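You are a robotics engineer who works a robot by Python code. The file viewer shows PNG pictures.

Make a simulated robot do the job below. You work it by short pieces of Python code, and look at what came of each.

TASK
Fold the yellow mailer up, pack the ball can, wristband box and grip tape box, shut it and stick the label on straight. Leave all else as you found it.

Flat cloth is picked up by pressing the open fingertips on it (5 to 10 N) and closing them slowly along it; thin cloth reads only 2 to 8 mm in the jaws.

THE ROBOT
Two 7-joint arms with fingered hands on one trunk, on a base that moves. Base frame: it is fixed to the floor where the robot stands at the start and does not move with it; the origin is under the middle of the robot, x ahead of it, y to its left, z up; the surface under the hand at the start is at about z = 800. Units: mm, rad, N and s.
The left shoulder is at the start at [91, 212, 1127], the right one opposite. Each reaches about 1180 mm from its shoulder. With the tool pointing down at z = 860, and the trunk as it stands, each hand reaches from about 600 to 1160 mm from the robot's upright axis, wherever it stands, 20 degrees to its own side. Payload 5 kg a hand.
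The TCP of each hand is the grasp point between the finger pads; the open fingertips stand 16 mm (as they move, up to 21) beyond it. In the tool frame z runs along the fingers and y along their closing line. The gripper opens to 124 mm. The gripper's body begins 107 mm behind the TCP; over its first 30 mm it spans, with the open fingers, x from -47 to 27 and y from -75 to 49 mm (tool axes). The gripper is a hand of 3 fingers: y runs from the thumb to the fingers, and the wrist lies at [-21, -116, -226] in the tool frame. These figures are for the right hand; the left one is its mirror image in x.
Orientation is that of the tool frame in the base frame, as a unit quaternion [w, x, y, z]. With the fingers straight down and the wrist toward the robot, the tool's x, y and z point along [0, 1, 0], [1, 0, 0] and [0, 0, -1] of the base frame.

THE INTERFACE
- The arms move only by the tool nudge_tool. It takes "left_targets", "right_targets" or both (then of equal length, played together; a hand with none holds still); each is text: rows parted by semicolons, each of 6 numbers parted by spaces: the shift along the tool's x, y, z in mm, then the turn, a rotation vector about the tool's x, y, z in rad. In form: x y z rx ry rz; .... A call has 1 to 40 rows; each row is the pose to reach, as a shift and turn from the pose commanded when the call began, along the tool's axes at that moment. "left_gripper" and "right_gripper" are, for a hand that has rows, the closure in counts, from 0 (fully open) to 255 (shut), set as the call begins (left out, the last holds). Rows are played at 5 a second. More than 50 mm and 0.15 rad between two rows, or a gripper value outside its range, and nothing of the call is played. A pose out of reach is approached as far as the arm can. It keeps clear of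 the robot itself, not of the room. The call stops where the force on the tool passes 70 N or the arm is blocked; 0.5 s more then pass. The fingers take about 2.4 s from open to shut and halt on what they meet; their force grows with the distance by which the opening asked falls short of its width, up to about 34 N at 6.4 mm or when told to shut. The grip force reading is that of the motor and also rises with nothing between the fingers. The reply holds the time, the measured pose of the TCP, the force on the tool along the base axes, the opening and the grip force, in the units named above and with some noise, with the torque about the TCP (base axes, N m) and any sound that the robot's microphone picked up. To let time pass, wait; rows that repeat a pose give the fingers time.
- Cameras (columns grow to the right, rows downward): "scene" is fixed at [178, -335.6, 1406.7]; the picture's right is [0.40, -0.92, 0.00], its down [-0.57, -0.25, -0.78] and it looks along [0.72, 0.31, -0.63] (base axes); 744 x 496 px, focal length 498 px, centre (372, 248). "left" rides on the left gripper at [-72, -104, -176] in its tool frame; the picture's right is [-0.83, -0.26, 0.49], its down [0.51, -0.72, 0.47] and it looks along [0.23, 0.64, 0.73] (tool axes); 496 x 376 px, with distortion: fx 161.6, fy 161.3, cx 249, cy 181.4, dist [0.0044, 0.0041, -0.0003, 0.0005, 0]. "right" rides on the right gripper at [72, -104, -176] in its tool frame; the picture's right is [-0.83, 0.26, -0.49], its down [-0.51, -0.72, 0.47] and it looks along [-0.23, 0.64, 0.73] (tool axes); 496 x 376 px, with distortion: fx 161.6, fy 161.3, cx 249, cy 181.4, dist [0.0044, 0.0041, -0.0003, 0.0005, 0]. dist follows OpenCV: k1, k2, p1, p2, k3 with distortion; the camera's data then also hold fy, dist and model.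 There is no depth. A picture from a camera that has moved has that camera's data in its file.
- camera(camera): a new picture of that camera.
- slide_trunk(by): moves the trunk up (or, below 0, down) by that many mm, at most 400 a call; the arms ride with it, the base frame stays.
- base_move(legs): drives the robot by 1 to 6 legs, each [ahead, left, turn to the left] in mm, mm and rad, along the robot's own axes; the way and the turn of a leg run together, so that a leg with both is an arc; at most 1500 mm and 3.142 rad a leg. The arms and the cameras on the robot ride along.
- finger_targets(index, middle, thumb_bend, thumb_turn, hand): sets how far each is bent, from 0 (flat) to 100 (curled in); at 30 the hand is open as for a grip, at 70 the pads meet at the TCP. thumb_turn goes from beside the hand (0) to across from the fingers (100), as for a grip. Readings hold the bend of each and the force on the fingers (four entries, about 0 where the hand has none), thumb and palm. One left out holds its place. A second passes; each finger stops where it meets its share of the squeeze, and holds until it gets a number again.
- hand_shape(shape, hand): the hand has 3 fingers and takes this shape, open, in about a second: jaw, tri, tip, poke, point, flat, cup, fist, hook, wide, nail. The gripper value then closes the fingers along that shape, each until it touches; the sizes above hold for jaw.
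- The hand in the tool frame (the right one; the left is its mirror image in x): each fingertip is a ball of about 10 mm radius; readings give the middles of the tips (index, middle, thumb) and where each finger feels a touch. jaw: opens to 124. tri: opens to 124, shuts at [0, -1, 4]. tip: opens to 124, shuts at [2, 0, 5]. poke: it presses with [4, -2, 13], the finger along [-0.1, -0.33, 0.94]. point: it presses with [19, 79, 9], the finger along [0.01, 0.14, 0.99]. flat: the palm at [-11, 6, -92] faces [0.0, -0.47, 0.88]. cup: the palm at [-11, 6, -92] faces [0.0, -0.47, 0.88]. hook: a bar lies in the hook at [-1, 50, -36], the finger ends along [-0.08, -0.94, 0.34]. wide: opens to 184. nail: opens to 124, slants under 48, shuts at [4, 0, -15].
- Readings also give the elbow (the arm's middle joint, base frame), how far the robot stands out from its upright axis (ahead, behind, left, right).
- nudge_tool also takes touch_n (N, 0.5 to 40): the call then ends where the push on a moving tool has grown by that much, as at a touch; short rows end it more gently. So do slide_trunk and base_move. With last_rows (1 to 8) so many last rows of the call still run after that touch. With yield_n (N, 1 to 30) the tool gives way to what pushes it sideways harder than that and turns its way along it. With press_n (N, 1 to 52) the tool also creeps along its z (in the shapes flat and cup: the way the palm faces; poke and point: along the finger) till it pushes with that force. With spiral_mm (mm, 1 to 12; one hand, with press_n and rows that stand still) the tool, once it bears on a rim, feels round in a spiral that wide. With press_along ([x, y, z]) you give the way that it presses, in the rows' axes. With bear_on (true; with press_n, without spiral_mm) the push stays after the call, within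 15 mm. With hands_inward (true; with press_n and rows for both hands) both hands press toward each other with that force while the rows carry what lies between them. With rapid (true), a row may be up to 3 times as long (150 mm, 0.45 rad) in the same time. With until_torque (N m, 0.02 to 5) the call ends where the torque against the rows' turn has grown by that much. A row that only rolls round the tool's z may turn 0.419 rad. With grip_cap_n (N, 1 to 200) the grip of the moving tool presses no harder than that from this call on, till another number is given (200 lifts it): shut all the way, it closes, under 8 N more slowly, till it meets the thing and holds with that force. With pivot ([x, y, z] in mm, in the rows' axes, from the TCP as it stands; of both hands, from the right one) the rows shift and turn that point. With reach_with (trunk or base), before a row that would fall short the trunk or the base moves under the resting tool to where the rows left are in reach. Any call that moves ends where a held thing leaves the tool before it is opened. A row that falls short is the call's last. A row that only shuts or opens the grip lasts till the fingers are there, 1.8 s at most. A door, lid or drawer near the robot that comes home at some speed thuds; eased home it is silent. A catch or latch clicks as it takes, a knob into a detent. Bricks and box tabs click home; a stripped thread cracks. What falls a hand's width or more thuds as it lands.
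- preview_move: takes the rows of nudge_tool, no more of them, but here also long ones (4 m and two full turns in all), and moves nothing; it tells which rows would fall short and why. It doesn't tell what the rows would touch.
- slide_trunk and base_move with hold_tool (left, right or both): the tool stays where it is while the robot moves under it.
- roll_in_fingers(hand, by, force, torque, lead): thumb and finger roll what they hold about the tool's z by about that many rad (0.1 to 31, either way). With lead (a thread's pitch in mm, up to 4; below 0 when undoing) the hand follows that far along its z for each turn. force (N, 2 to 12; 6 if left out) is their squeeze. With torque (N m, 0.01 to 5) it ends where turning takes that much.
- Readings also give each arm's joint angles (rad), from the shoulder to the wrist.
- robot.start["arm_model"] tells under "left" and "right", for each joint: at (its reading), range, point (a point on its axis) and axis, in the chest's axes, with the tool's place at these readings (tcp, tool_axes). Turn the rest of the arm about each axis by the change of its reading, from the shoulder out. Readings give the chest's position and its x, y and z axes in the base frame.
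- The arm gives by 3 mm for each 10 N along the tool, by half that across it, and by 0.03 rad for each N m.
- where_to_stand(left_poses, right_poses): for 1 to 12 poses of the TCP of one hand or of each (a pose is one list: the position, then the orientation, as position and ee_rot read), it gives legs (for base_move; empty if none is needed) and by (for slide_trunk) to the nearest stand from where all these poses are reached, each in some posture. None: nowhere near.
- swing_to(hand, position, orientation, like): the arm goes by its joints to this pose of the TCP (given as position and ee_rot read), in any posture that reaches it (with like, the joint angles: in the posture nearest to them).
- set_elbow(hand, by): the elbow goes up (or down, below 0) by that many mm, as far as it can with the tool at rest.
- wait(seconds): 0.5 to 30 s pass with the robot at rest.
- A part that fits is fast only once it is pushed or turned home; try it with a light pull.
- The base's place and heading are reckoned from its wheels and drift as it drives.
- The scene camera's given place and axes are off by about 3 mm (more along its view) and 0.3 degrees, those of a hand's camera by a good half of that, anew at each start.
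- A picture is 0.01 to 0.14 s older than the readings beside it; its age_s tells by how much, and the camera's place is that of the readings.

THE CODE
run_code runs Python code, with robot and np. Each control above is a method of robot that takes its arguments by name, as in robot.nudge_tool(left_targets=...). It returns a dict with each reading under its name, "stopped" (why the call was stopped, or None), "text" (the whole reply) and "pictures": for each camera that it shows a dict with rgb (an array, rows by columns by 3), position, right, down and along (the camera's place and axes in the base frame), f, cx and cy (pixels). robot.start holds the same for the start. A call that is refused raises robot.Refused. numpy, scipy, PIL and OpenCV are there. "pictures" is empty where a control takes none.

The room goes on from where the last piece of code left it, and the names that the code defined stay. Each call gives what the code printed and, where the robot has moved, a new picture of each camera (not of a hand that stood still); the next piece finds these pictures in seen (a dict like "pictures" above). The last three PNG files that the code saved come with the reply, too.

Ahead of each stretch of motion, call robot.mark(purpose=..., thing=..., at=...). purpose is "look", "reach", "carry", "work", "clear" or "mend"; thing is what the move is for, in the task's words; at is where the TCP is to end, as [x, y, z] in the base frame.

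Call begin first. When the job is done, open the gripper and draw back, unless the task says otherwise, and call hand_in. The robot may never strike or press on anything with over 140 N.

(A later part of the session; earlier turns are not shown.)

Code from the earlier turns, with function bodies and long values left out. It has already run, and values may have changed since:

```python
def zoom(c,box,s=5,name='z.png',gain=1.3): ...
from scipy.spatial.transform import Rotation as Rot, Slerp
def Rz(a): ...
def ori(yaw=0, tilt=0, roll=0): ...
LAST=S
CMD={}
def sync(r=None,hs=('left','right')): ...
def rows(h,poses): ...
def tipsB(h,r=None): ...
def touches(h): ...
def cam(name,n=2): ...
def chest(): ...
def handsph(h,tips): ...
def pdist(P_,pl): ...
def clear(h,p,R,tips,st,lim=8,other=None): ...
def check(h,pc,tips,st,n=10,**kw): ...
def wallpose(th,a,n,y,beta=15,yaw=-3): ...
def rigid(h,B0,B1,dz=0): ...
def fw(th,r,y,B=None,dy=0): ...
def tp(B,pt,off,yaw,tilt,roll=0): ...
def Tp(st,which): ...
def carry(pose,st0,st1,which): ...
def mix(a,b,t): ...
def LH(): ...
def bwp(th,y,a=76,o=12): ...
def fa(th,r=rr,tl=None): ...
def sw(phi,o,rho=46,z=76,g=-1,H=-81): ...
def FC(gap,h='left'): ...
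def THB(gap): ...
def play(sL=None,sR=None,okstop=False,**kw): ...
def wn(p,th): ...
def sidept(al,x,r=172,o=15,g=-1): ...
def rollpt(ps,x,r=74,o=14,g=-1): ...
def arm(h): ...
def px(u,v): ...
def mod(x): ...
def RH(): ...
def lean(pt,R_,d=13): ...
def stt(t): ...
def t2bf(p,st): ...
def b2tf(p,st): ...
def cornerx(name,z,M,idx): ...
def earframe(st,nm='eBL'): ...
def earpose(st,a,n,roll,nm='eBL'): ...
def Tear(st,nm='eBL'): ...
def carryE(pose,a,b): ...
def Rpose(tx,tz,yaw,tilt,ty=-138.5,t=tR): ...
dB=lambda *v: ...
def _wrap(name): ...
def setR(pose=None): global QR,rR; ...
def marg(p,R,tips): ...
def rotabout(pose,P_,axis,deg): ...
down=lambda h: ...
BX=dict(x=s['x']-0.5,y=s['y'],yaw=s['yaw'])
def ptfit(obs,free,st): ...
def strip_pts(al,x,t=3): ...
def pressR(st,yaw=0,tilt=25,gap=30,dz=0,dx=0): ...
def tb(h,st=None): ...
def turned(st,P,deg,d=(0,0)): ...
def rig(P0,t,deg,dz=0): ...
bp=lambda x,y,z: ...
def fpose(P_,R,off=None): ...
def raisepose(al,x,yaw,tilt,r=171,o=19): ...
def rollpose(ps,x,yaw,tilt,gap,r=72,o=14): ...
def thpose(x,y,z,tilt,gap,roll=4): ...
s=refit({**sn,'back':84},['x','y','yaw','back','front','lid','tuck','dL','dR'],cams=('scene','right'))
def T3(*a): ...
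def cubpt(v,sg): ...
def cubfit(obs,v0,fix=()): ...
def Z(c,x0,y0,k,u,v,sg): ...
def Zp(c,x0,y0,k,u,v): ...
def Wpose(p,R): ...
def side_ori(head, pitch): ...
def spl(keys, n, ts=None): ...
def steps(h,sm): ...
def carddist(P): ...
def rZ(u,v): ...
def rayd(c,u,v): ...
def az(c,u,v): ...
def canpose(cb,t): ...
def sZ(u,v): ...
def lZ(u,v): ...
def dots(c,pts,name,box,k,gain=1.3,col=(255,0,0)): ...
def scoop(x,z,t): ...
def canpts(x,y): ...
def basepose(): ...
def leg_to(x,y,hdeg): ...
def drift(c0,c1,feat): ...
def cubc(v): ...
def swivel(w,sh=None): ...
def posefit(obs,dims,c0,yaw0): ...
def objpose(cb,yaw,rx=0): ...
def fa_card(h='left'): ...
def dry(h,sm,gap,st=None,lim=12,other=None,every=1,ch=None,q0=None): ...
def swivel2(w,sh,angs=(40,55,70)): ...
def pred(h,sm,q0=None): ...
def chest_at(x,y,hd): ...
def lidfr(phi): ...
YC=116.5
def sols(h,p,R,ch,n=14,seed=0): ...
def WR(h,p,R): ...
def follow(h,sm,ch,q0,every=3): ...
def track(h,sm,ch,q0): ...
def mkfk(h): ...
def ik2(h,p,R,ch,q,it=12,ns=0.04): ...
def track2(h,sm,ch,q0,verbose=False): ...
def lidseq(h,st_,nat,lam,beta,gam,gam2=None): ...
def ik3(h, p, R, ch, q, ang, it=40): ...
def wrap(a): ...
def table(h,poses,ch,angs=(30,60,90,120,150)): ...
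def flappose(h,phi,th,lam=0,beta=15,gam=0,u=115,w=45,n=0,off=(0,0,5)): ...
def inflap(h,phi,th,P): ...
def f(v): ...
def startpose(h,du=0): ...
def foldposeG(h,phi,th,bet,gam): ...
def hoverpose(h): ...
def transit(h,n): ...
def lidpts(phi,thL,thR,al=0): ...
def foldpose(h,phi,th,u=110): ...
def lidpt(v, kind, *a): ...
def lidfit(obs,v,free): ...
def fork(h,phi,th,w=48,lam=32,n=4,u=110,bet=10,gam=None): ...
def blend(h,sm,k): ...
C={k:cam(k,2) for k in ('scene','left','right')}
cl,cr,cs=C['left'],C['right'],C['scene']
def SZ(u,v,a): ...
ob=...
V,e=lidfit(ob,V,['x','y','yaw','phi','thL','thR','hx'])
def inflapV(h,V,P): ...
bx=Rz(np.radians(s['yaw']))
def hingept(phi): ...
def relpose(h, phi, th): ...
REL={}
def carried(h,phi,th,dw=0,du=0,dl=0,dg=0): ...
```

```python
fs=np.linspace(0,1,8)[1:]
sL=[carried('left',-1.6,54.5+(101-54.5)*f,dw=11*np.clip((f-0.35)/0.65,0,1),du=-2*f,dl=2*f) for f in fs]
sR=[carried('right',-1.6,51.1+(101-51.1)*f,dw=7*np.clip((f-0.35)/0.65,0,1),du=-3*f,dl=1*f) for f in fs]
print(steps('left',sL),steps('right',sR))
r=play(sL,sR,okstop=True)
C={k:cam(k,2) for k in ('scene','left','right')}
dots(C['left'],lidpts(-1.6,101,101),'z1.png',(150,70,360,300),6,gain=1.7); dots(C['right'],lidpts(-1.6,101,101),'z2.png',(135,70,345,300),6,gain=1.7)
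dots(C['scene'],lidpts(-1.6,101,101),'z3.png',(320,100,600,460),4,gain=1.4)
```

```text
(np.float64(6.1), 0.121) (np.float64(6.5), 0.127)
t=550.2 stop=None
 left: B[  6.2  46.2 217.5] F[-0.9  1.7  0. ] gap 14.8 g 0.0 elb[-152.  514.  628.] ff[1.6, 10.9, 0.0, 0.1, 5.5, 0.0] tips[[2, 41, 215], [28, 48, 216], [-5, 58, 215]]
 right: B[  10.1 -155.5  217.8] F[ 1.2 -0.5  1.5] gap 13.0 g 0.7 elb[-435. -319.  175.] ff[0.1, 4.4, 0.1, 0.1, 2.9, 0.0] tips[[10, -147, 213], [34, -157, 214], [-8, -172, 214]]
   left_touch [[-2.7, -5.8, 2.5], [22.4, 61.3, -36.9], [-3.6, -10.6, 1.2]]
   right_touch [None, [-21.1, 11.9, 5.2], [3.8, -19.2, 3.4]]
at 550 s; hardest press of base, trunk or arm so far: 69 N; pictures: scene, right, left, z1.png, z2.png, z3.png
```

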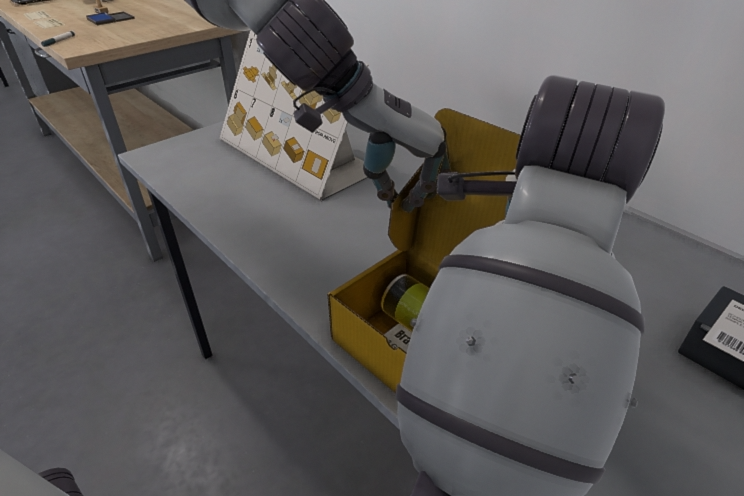

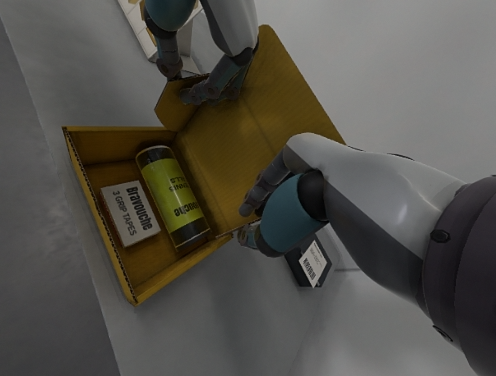

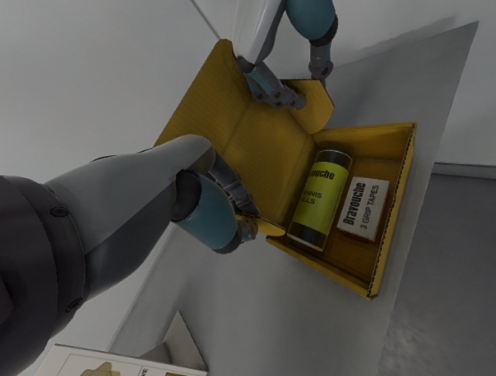

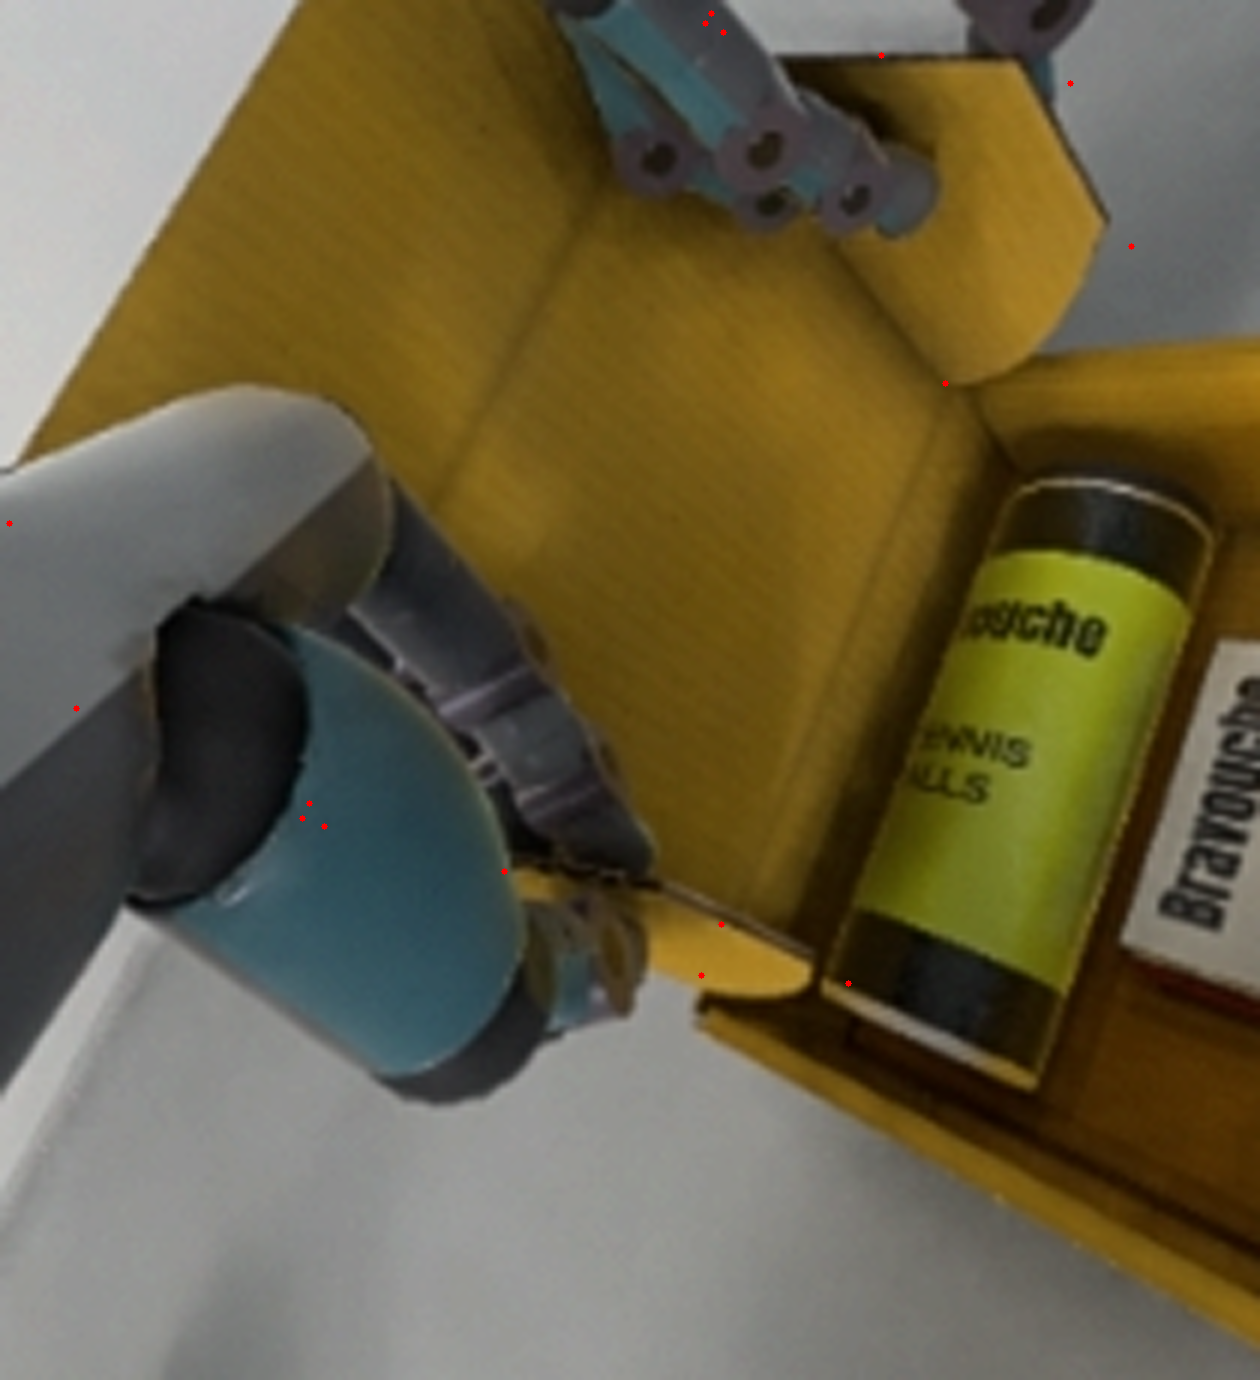

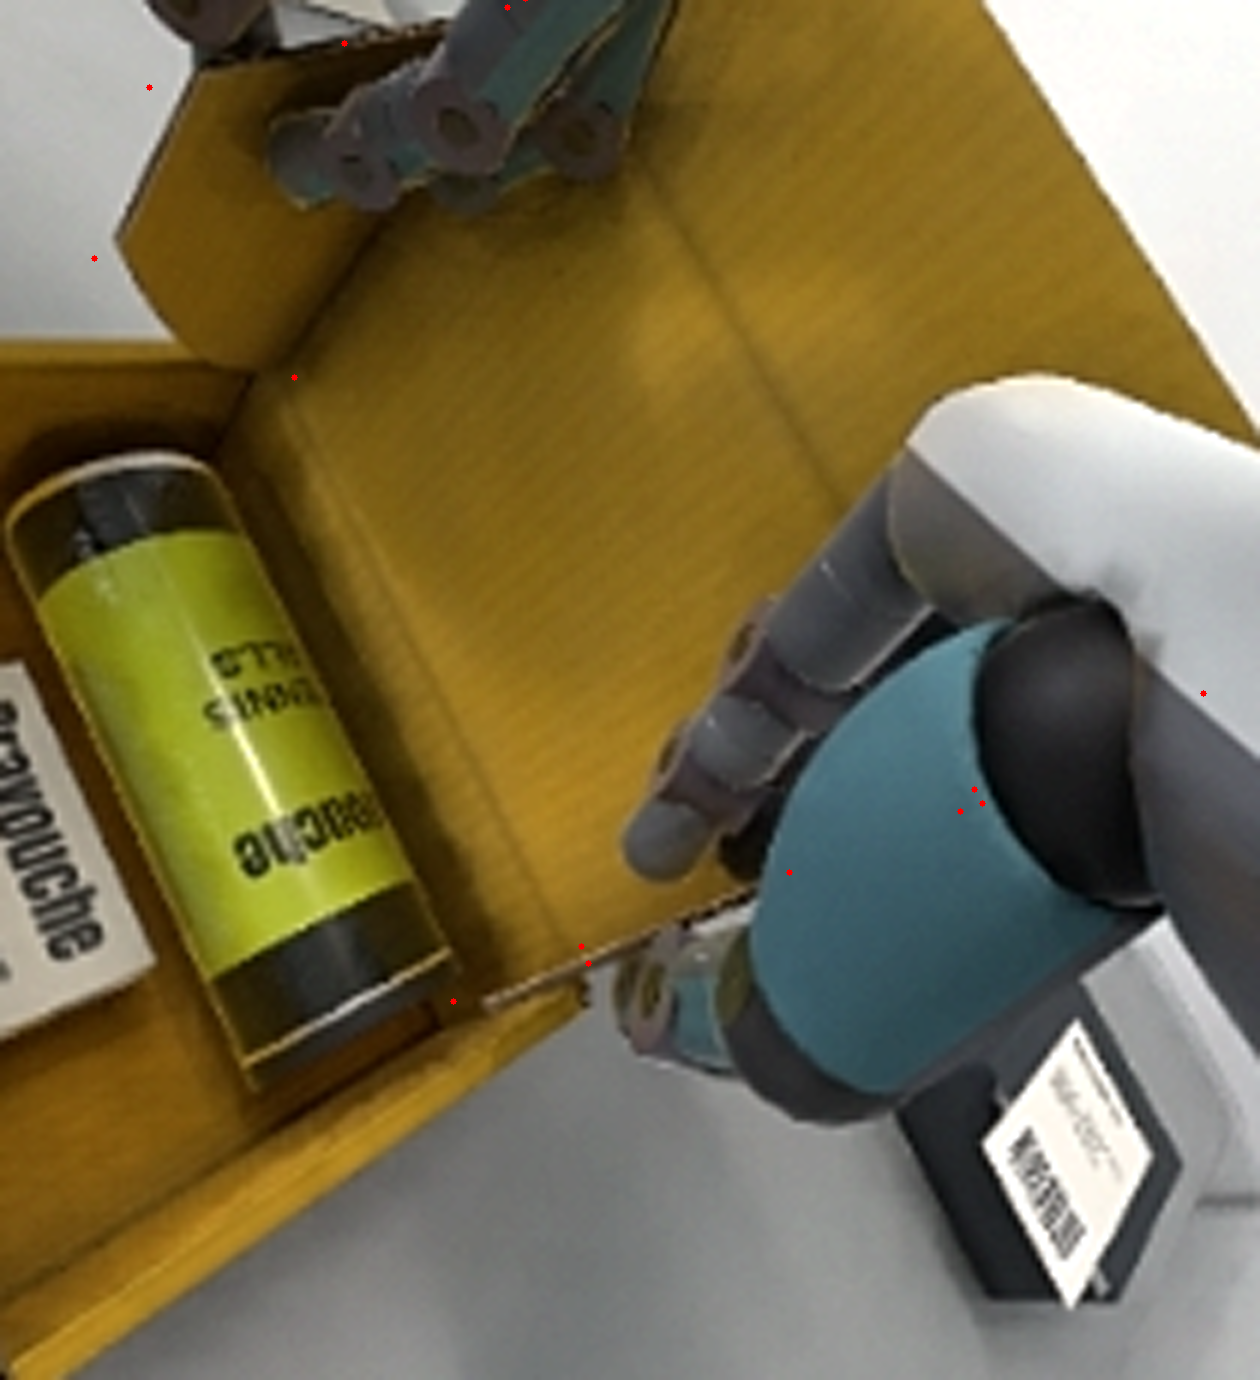

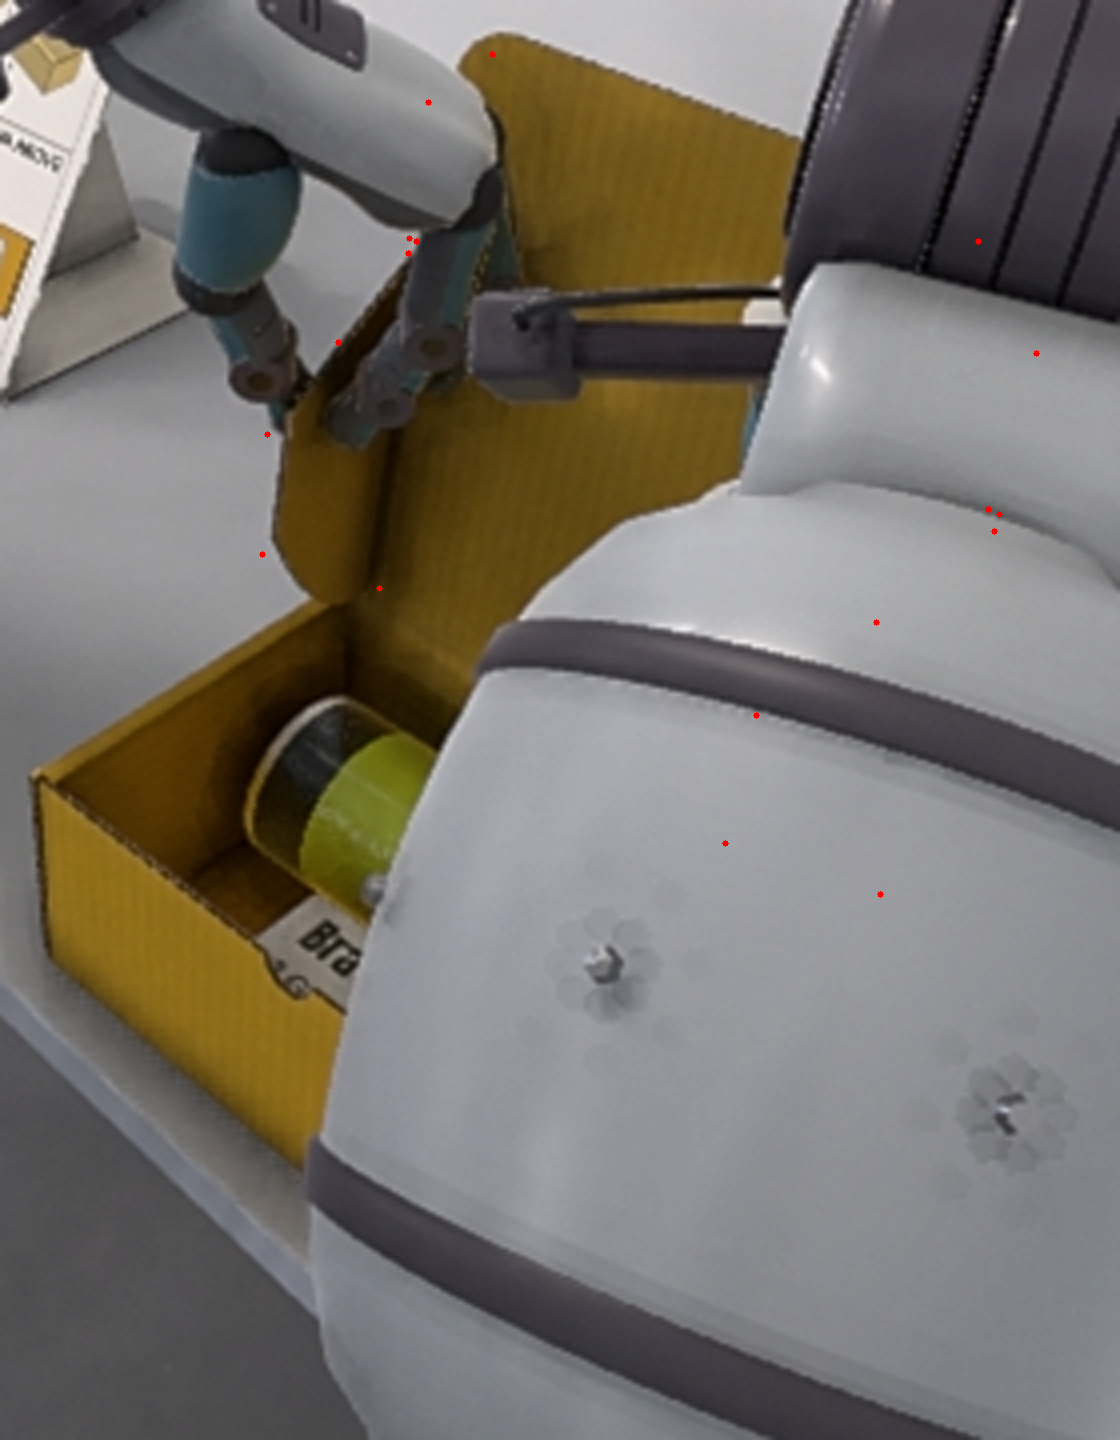

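```python
cl,cr,cs=C['left'],C['right'],C['scene']; CR8=cr
def LZ(u,v,a): return Z(cl,150,70,6,u,v,a)
def RZ(u,v,a): return Z(cr,135,70,6,u,v,a)
ob=[LZ(1016,60,('R',121,89)),LZ(1110,220,('R',70,89)),LZ(655,886,('L',121,89)),LZ(812,960,('L',70,89)),LZ(697,1022,('box',84,129,102)),
RZ(200,68,('L',121,89)),RZ(116,238,('L',70,89)),RZ(482,1005,('R',70,89)),RZ(590,1005,('box',84,-129,102)),
Z(cl,0,0,1,416.5,122.5,('box',-79,-129,102)),Z(cl,0,0,1,370,298,('box',-79,129,102)),Z(cr,0,0,1,62.5,127,('box',-79,129,102)),Z(cr,0,0,1,136,305,('box',-79,-129,102)),
SZ(290,410,('L',121,89)),SZ(273,540,('L',70,89)),SZ(31,774,('box',-79,129,102)),SZ(48,955,('box',-80,129,0))]
V['hx']=0; V['thL']=V['thR']=100
V,e=lidfit(ob,V,['x','y','yaw','phi','thL','thR','hx']); print(V,e)
for h in ('left','right'): print([inflapV(h,V,t) for t in tipsB(h)],[None if t is None else inflapV(h,V,t) for t in touches(h)])
print(LAST['right_joint angles'],LAST['left_joint angles'])
```

```text
{'x': -38.2, 'y': -56.0, 'yaw': 1.4, 'phi': -7.7, 'thL': 102.7, 'thR': 99.4, 'al': 0, 'hx': 2.2} [ 1.  -0.3  0.3 -0.1  1.6  0.6  1.2  0.4  0.7  0.5  1.1  0.2  0.8  0.2
  0.5 -2.1 -0.1 -0.1  2.  -1.8  0.9  1.4  2.  -0.6  0.9 -0.5 -0.1 -0.9
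 -0.  -1.8  1.2 -0.9  0.2  0.7]
[[107, 62, 7], [112, 36, 7], [107, 65, -11]] [[106, 62, 0], [159, 14, 40], [106, 66, -3]]
[[106, 58, 15], [110, 34, 8], [104, 73, -13]] [None, [112, 34, 0], [103, 73, -4]]
[0.817, 0.78, 0.028, 1.991, -2.094, 1.58, 2.836] [2.358, 0.211, -2.046, 1.873, 1.045, -0.853, 1.229]
at 550 s; hardest press of base, trunk or arm so far: 69 N; pictures: none, as the robot has not moved
```

```python
import inspect
from PIL import Image
cs=cam('scene');cl=cam('left');cr=cam('right')
zoom(cs,(0,0,744,496),s=2,name='a.png',gain=1.2)
zoom(cl,(0,0,496,376),s=2.5,name='b.png',gain=1.2)
zoom(cr,(0,0,496,376),s=2.5,name='c.png',gain=1.2)
import dis
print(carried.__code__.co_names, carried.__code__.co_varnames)
print(LAST['text'])
```

```text
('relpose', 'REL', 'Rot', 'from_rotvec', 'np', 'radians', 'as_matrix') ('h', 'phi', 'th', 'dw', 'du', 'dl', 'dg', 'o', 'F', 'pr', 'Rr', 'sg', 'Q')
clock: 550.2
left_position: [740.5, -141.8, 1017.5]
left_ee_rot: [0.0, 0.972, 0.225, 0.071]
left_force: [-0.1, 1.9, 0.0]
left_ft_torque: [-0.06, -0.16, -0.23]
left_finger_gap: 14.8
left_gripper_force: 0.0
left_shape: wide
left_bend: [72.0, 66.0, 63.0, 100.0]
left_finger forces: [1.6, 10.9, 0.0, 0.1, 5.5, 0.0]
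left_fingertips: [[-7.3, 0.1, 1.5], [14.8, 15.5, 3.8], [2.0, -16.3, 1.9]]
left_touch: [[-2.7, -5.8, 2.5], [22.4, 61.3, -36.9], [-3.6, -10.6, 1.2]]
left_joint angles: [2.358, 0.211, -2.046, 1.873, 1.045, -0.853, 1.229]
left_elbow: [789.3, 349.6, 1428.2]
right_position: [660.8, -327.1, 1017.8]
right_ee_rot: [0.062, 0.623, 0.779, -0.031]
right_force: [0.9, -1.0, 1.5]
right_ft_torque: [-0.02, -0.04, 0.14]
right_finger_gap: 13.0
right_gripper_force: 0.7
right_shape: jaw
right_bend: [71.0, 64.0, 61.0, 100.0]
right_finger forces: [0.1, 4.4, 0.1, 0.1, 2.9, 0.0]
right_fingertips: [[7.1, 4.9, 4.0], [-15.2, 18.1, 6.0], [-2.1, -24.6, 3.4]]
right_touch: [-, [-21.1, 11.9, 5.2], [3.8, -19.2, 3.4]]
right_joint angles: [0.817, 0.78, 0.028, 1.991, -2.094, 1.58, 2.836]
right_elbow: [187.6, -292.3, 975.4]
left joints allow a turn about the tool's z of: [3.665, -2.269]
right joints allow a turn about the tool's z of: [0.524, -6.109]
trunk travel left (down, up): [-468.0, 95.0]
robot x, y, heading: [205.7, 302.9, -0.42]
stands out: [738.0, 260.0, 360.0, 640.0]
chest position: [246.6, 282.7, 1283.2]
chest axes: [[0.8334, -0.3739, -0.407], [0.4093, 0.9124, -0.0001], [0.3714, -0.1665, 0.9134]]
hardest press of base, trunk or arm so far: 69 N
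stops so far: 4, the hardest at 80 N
at 550 s; hardest press of base, trunk or arm so far: 69 N; pictures: a.png, b.png, c.png
```

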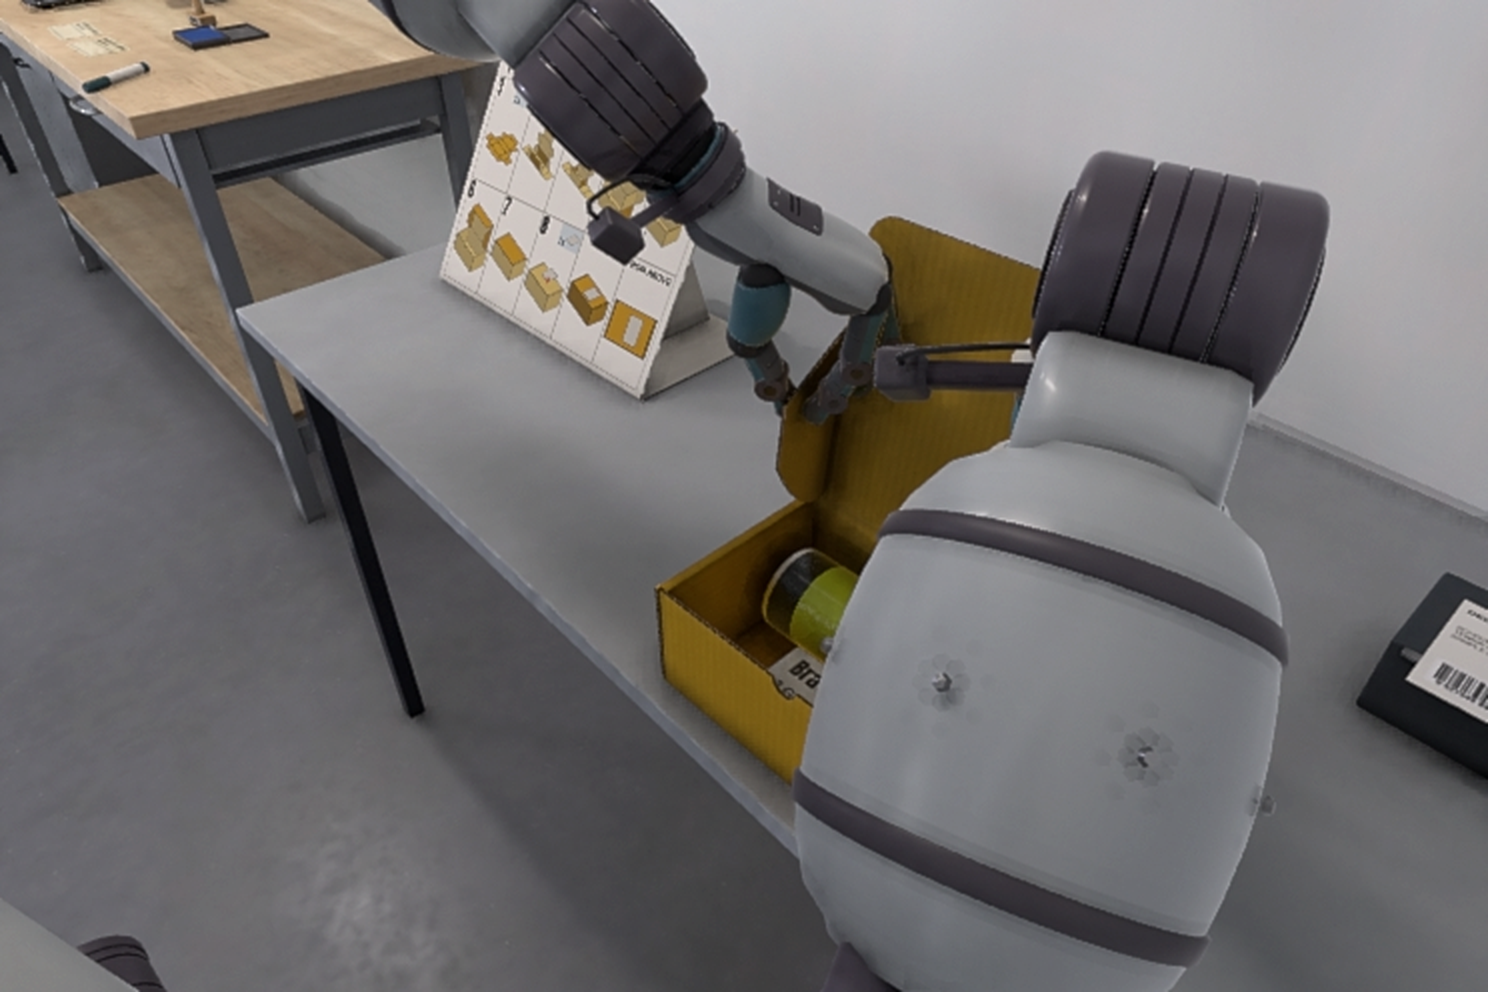

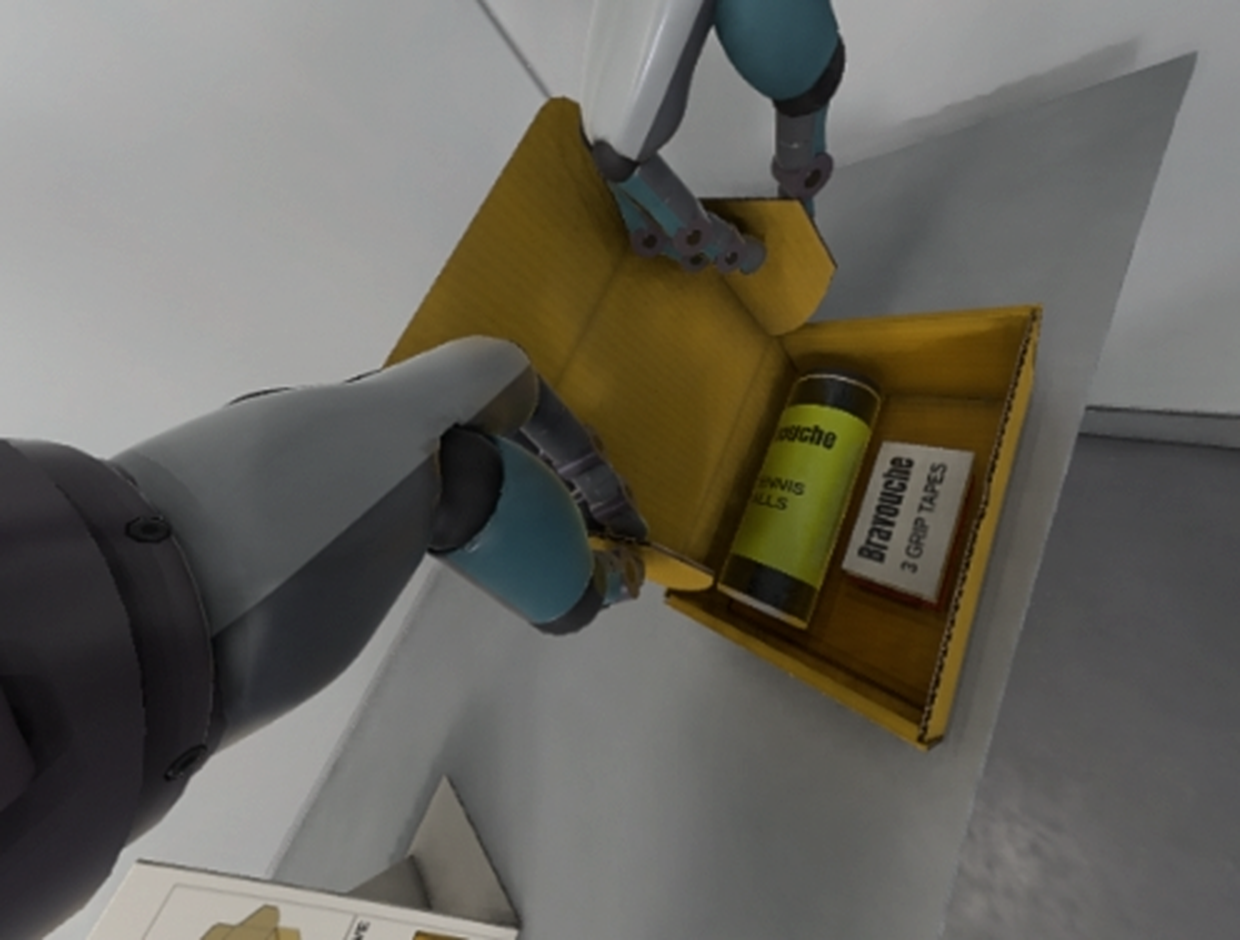

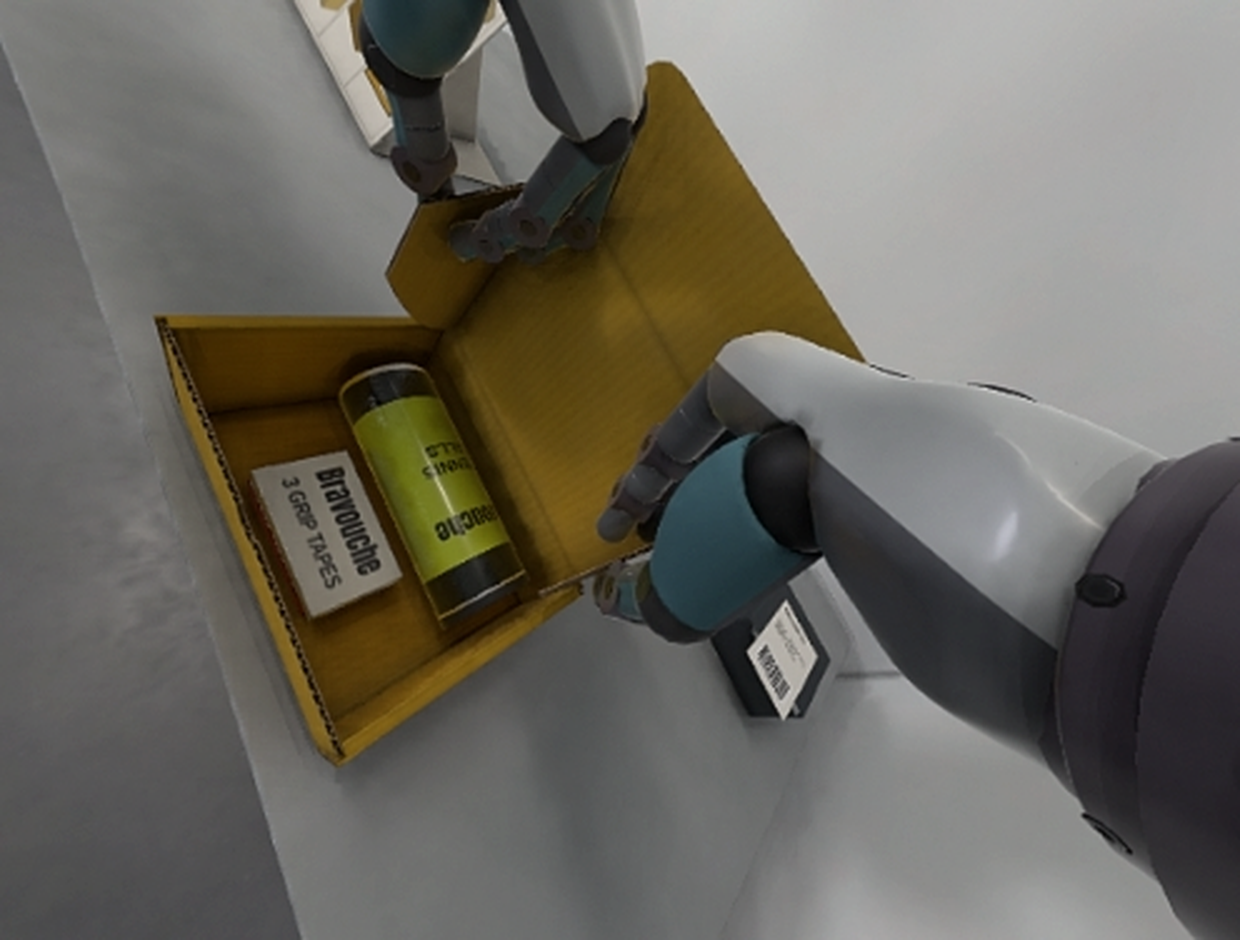

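```python
import dis, io, contextlib
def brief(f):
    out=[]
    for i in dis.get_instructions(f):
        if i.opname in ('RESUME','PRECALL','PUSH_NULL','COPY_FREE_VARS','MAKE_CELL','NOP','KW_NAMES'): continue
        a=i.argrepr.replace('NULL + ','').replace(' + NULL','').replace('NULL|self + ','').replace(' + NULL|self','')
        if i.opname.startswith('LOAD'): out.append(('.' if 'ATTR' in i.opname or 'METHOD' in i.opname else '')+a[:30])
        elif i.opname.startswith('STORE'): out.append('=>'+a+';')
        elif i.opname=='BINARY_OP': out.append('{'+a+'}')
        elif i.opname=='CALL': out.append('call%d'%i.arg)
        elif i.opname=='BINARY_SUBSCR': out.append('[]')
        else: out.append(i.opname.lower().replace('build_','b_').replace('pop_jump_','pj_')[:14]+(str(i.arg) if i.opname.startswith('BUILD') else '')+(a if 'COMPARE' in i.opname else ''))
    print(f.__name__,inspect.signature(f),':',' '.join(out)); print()
for f in (hingept,lidfr,relpose,carried,lidpt,inflapV,bp,steps,play,sync): brief(f)
```

```text
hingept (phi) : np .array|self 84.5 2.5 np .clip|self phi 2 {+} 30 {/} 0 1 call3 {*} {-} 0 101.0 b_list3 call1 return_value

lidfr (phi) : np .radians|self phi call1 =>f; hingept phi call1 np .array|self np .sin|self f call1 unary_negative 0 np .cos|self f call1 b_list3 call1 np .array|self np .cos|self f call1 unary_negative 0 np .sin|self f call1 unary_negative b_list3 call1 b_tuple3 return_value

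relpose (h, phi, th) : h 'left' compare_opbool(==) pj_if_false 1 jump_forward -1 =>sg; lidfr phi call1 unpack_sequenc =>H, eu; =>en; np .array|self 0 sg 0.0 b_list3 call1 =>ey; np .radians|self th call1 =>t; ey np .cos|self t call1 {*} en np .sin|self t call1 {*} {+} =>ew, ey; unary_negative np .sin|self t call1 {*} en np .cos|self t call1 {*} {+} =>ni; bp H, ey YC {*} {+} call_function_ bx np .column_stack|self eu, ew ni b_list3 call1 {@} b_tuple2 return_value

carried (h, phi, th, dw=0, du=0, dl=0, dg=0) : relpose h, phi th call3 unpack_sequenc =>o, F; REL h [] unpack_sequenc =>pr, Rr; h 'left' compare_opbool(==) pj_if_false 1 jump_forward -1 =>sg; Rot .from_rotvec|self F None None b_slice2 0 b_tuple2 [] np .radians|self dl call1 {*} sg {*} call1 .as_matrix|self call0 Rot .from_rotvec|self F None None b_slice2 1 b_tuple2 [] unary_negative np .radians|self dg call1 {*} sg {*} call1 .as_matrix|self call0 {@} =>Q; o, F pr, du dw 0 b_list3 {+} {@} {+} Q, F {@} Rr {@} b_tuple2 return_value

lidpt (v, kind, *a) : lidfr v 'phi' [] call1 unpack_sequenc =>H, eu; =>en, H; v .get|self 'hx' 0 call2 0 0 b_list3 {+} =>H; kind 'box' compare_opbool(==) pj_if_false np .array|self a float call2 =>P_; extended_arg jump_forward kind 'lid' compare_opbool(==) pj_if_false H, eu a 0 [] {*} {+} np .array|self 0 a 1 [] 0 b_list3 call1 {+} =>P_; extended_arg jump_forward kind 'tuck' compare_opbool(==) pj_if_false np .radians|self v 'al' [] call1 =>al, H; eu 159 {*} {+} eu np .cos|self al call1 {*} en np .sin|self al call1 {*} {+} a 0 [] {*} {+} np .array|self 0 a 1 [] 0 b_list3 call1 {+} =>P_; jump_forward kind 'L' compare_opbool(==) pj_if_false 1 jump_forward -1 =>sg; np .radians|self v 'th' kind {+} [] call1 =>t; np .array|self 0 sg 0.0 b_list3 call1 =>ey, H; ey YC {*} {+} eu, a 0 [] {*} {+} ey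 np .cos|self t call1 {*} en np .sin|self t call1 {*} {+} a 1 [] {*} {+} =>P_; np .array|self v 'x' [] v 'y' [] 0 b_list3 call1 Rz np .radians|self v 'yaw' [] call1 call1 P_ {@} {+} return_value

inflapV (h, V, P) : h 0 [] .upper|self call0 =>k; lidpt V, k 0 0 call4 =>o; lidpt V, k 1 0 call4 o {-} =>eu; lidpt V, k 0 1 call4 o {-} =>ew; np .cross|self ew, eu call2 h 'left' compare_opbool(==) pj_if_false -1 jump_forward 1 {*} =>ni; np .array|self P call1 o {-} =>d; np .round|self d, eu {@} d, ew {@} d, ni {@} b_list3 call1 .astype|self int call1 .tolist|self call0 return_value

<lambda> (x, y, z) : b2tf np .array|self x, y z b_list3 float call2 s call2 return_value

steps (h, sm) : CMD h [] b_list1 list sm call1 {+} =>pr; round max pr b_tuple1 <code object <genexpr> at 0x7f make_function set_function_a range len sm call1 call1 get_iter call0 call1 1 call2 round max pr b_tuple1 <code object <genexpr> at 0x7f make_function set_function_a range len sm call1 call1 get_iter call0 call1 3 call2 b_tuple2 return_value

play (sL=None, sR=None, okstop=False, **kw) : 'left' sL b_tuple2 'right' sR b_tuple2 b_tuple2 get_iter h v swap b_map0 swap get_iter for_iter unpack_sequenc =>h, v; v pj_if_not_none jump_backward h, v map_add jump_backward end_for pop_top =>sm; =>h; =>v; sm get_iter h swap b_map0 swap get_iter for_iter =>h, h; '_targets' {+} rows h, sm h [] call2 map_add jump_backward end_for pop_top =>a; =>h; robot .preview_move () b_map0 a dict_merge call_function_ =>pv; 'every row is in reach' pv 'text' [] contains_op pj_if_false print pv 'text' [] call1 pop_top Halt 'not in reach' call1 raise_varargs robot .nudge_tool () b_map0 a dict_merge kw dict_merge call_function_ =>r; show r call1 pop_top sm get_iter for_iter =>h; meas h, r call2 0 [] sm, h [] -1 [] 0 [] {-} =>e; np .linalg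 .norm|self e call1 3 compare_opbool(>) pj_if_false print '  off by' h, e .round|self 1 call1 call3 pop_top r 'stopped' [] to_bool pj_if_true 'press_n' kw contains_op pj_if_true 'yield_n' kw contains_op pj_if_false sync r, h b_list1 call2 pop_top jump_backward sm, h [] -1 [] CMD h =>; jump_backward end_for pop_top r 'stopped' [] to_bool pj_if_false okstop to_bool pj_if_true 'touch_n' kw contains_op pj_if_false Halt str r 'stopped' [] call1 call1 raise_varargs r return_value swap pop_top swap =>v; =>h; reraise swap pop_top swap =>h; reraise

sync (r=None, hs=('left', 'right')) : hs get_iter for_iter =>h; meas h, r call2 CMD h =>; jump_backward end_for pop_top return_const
at 550 s; hardest press of base, trunk or arm so far: 69 N; pictures: none, as the robot has not moved
```

```python
for f in (dry,pred,clear,handsph,track2,spl,blend,fork,flappose,ori,WR,lidfit): brief(f)
def setbox(x,y,yaw):
    global bx
    s['x']=x;s['y']=y;s['yaw']=yaw;BX.update(x=x,y=y,yaw=yaw); bx=Rz(np.radians(yaw))
setbox(-36.0,-56.0,1.4)
sync(LAST)
for h,th in (('left',V['thL']),('right',V['thR'])):
    o,F=relpose(h,V['phi'],th); p,R=CMD[h]; REL[h]=(F.T@(p-o),F.T@R); print(h,REL[h][0].round(1))
```

```text
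ompare_opbool(<) pj_if_true jump_backward out .append|self n format_simple ':' nm int d .argmin|self call0 call1 [] format_simple ' ' d .min|self call0 '.0f' format_with_sp b_string5 call1 pop_top jump_backward end_for pop_top out return_value swap pop_top swap =>pl; =>n; reraise

handsph (h, tips) : b_list0 =>S_; 'idx' (16, 47, -87) tips 0 [] 50 47 b_tuple5 'mid' (-16, 47, -87) tips 1 [] 56 51 b_tuple5 b_tuple2 get_iter extended_arg for_iter unpack_sequenc =>nm, b; =>t, L1; =>L2; np .array|self b float call2 =>b; np .array|self t float call2 =>t; np .linalg .norm|self t, b {-} call1 =>d, t; b {-} d {/} =>e; min d, L1 L2 {+} 0.2 {-} call2 =>dd; L1, L1 {*} L2, L2 {*} {-} dd, dd {*} {+} 2 dd {*} {/} =>a; np .sqrt|self max L1, L1 {*} a, a {*} {-} 0 call2 call1 =>hh; np .array|self 0 e 2 [] e 1 [] unary_negative b_list3 call1 =>nn, b; e, a {*} d {*} dd {/} {+} nn, hh {*} {+} =>pip; S_, nm 'M' {+} b 15 b_tuple3 nm, b pip {+} 2 {/} 12 b_tuple3 nm 'K' {+} pip 16 b_tuple3 nm, pip t {+} 2 {/} nn 3 {*} {+} 14 b_tuple3 nm 'T' {+} t 10.5 b_tuple3 b_list5 {+=} =>S_; extended_arg jump_backward end_for pop_top np .array|self b_list0 (5, -28, -105.0) list_extend call1 =>b; np .array|self tips 2 [] float call2 =>t, t; b {-} np .linalg .norm|self t, b {-} call1 {/} =>e; np .array|self 0 e 2 [] unary_negative e 1 [] b_list3 call1 =>nn; t 1 [] -55 compare_opbool(<) pj_if_true t 1 [] 30 compare_opbool(>) pj_if_false 8 jump_forward 16 =>bul; ((0, 22, 0), (0.25, 23, 0.5),  get_iter for_iter unpack_sequenc =>f; =>r_; =>k; S_ .append|self f 1 compare_opbool(<) pj_if_false 'th' jump_forward 'thT' b, t b {-} f {*} {+} nn, bul {*} k {*} {+} r_ b_tuple3 call1 pop_top jump_backward end_for pop_top ((-11, 15, -109), (-14, -28, - get_iter for_iter =>c_; (-12, 14) get_iter for_iter =>dx; S_ .append|self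 'palm' np .array|self c_ call1 dx 0 0 b_list3 {+} 21 b_tuple3 call1 pop_top jump_backward end_for pop_top jump_backward end_for pop_top S_ 'ring' np .array|self b_list0 (-21, -71, -166.0) list_extend call1 38 b_tuple3 'wrist' np .array|self b_list0 (-21, -116, -226.0) list_extend call1 62 b_tuple3 'cam' np .array|self b_list0 (72, -104, -176.0) list_extend call1 20 b_tuple3 'cam' np .array|self b_list0 (40, -95, -180.0) list_extend call1 12 b_tuple3 b_list4 {+=} =>S_; np .array|self S_ get_iter s swap b_list0 swap get_iter for_iter =>s; s 1 [] list_append jump_backward end_for pop_top swap =>s; float call2 =>P_; h 'left' compare_opbool(==) pj_if_false P_ None None b_slice2 0 b_tuple2 copy copy [] -1 {*=} swap swap =>; S_ get_iter s swap b_list0 swap get_iter for_iter =>s; s 0 [] list_append jump_backward end_for pop_top swap =>s; P_ np .array|self S_ get_iter s swap b_list0 swap get_iter for_iter =>s; s 2 [] list_append jump_backward end_for pop_top swap =>s; float call2 b_tuple3 return_value swap pop_top swap =>s; reraise swap pop_top swap =>s; reraise swap pop_top swap =>s; reraise

track2 (h, sm, ch, q0, verbose=False) : np .array|self q0 float call2 =>q; 0 =>em; (9, 0, 0) =>mg; 0 =>jump; b_list0 =>ey; enumerate sm call1 get_iter extended_arg for_iter unpack_sequenc =>i; unpack_sequenc =>p, R; ik2 h, p R, ch q, i 0 compare_opbool(==) pj_if_false 30 jump_forward 10 ('it',) call_kw unpack_sequenc =>qn, e; =>JJ, i; to_bool pj_if_false max jump np .abs|self qn, q {-} call1 .max|self call0 call2 jump_forward 0 =>jump, qn; =>q; np .minimum|self q RNG None None b_slice2 0 b_tuple2 [] {-} RNG None None b_slice2 1 b_tuple2 [] q {-} call2 =>m_; max em, e call2 =>em; min mg round float m_ .min|self call0 call1 2 call2 int m_ .argmin|self call0 call1 1 {+} i b_tuple3 call2 =>mg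, ey; .append|self JJ 3 [] 1 [] call1 pop_top verbose to_bool pj_if_true jump_backward print i round e 1 call2 np .round|self q 2 call2 np .round|self JJ 3 [] call1 call4 pop_top extended_arg jump_backward end_for pop_top round float em call1 1 call2 mg round float jump call1 2 call2 int min ey call1 call1 np .round|self q 1 call2 .tolist|self call0 b_tuple5 return_value

spl (keys, n, ts=None) : 0 ('PchipInterpolator', 'CubicSp import_name import_from =>PchipInterpolator; import_from =>CubicSpline; pop_top 0 ('RotationSpline',) import_name import_from =>RotationSpline; pop_top np .array|self keys get_iter k swap b_list0 swap get_iter for_iter =>k, k; 0 [] list_append jump_backward end_for pop_top swap =>k; float call2 =>Ps; Rot .from_matrix|self np .array|self keys get_iter k swap b_list0 swap get_iter for_iter =>k, k; 1 [] list_append jump_backward end_for pop_top swap =>k; call1 call1 =>Rs; ts pj_if_not_none range len keys call1 1 {-} call1 get_iter i swap b_list0 swap get_iter for_iter =>i; max np .linalg .norm|self Ps, i 1 {+} [] Ps, i [] {-} call1 45 {/} Rs, i [] .inv|self call0 Rs, i 1 {+} [] {*} .magnitude|self call0 0.13 {/} 0.001 call3 list_append jump_backward end_for pop_top =>d; =>i; np .concatenate|self 0 b_list1 np .cumsum|self d call1 b_list2 call1 =>ts; np .array|self ts float call2 =>ts; n pj_if_not_none int np .ceil|self ts -1 [] 1.12 {*} call1 call1 =>n; np .linspace|self ts 0 [] ts -1 [] n 1 {+} call3 1 None binary_slice =>t; PchipInterpolator ts, Ps call2 t call1 =>Pp; Slerp ts, Rs call2 t call1 .as_matrix|self call0 =>Rr; range n call1 get_iter i swap b_list0 swap get_iter for_iter =>i, Pp; i [] Rr, i [] b_tuple2 list_append jump_backward end_for pop_top swap =>i; return_value swap pop_top swap =>k; reraise swap pop_top swap =>k; reraise swap pop_top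 swap =>i; reraise swap pop_top swap =>i; reraise

blend (h, sm, k) : Rot .from_matrix|self CMD h [] 1 [] sm 0 [] 1 [] .T {@} call1 .as_rotvec|self call0 =>dR; b_list0 =>out; enumerate sm call1 get_iter for_iter unpack_sequenc =>i; unpack_sequenc =>p, R; max 0 1 i 1 {+} k {/} {-} call2 =>a, out; .append|self p Rot .from_rotvec|self dR, a {*} call1 .as_matrix|self call0 R {@} b_tuple2 call1 pop_top jump_backward end_for pop_top out return_value

fork (h, phi, th, w=48, lam=32, n=4, u=110, bet=10, gam=None) : flappose h, phi th, lam bet, gam pj_if_not_none GAM 2 GAM {-} min 1 th 30 {+} 100 {/} call2 {*} {+} jump_forward gam u, w n ('u', 'w', 'n') call_kw return_value

flappose (h, phi, th, lam=0, beta=15, gam=0, u=115, w=45, n=0, off=(0, 0, 5)) : h 'left' compare_opbool(==) pj_if_false 1 jump_forward -1 =>sg; lidfr phi call1 unpack_sequenc =>H, eu; =>en; np .array|self 0 sg 0.0 b_list3 call1 =>ey; np .radians|self th call1 =>t; ey np .cos|self t call1 {*} en np .sin|self t call1 {*} {+} =>ew; ey unary_negative np .sin|self t call1 {*} en np .cos|self t call1 {*} {+} =>ni; np .radians|self beta call1 =>b; eu unary_negative np .cos|self b call1 {*} ew np .sin|self b call1 {*} {-} =>z; ni =>y; np .cross|self y z call2 =>ex; np .column_stack|self ex y z b_list3 call1 Rot .from_euler|self 'x' gam True ('degrees',) call_kw .as_matrix|self call0 {@} Rot .from_euler|self 'z' sg unary_negative lam {*} True ('degrees',) call_kw .as_matrix|self call0 {@} =>R; H, ey YC {*} {+} eu, u {*} {+} ew w {*} {+} ni n {*} {+} =>P_; bp P_ call_function_ bx R {@} np .array|self off float call2 {@} {-} bx R {@} b_tuple2 return_value

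ori (yaw=0, tilt=0, roll=0) : Rz yaw D {*} call1 Ry tilt unary_negative D {*} call1 {@} Rx roll D {*} call1 {@} R0 {@} return_value

WR (h, p, R) : p, R np .array|self h 'left' compare_opbool(==) pj_if_false 21 jump_forward -21 -116 -226 b_list3 call1 {@} {+} return_value

lidfit (obs, v, free) : free obs v b_tuple3 <code object f at 0x7fb079d1ce make_function set_function_a =>f; least_squares f free get_iter k swap b_list0 swap get_iter for_iter =>k; v .get|self k 0 call2 list_append jump_backward end_for pop_top swap =>k; 'soft_l1' ('loss',) call_kw =>r; dict v call1 =>vv, vv; .update|self zip free r .x call2 get_iter k x swap b_map0 swap get_iter for_iter unpack_sequenc =>k, x; k round float x call1 1 call2 map_add jump_backward end_for pop_top swap =>x; =>k; call1 pop_top vv np .round|self r .fun 1 call2 b_tuple2 return_value swap pop_top swap =>k; reraise swap pop_top swap =>x; =>k; reraise

left [110.1  57.1   2.9]
right [110.3  57.9   6.5]
at 550 s; hardest press of base, trunk or arm so far: 69 N; pictures: none, as the robot has not moved
```

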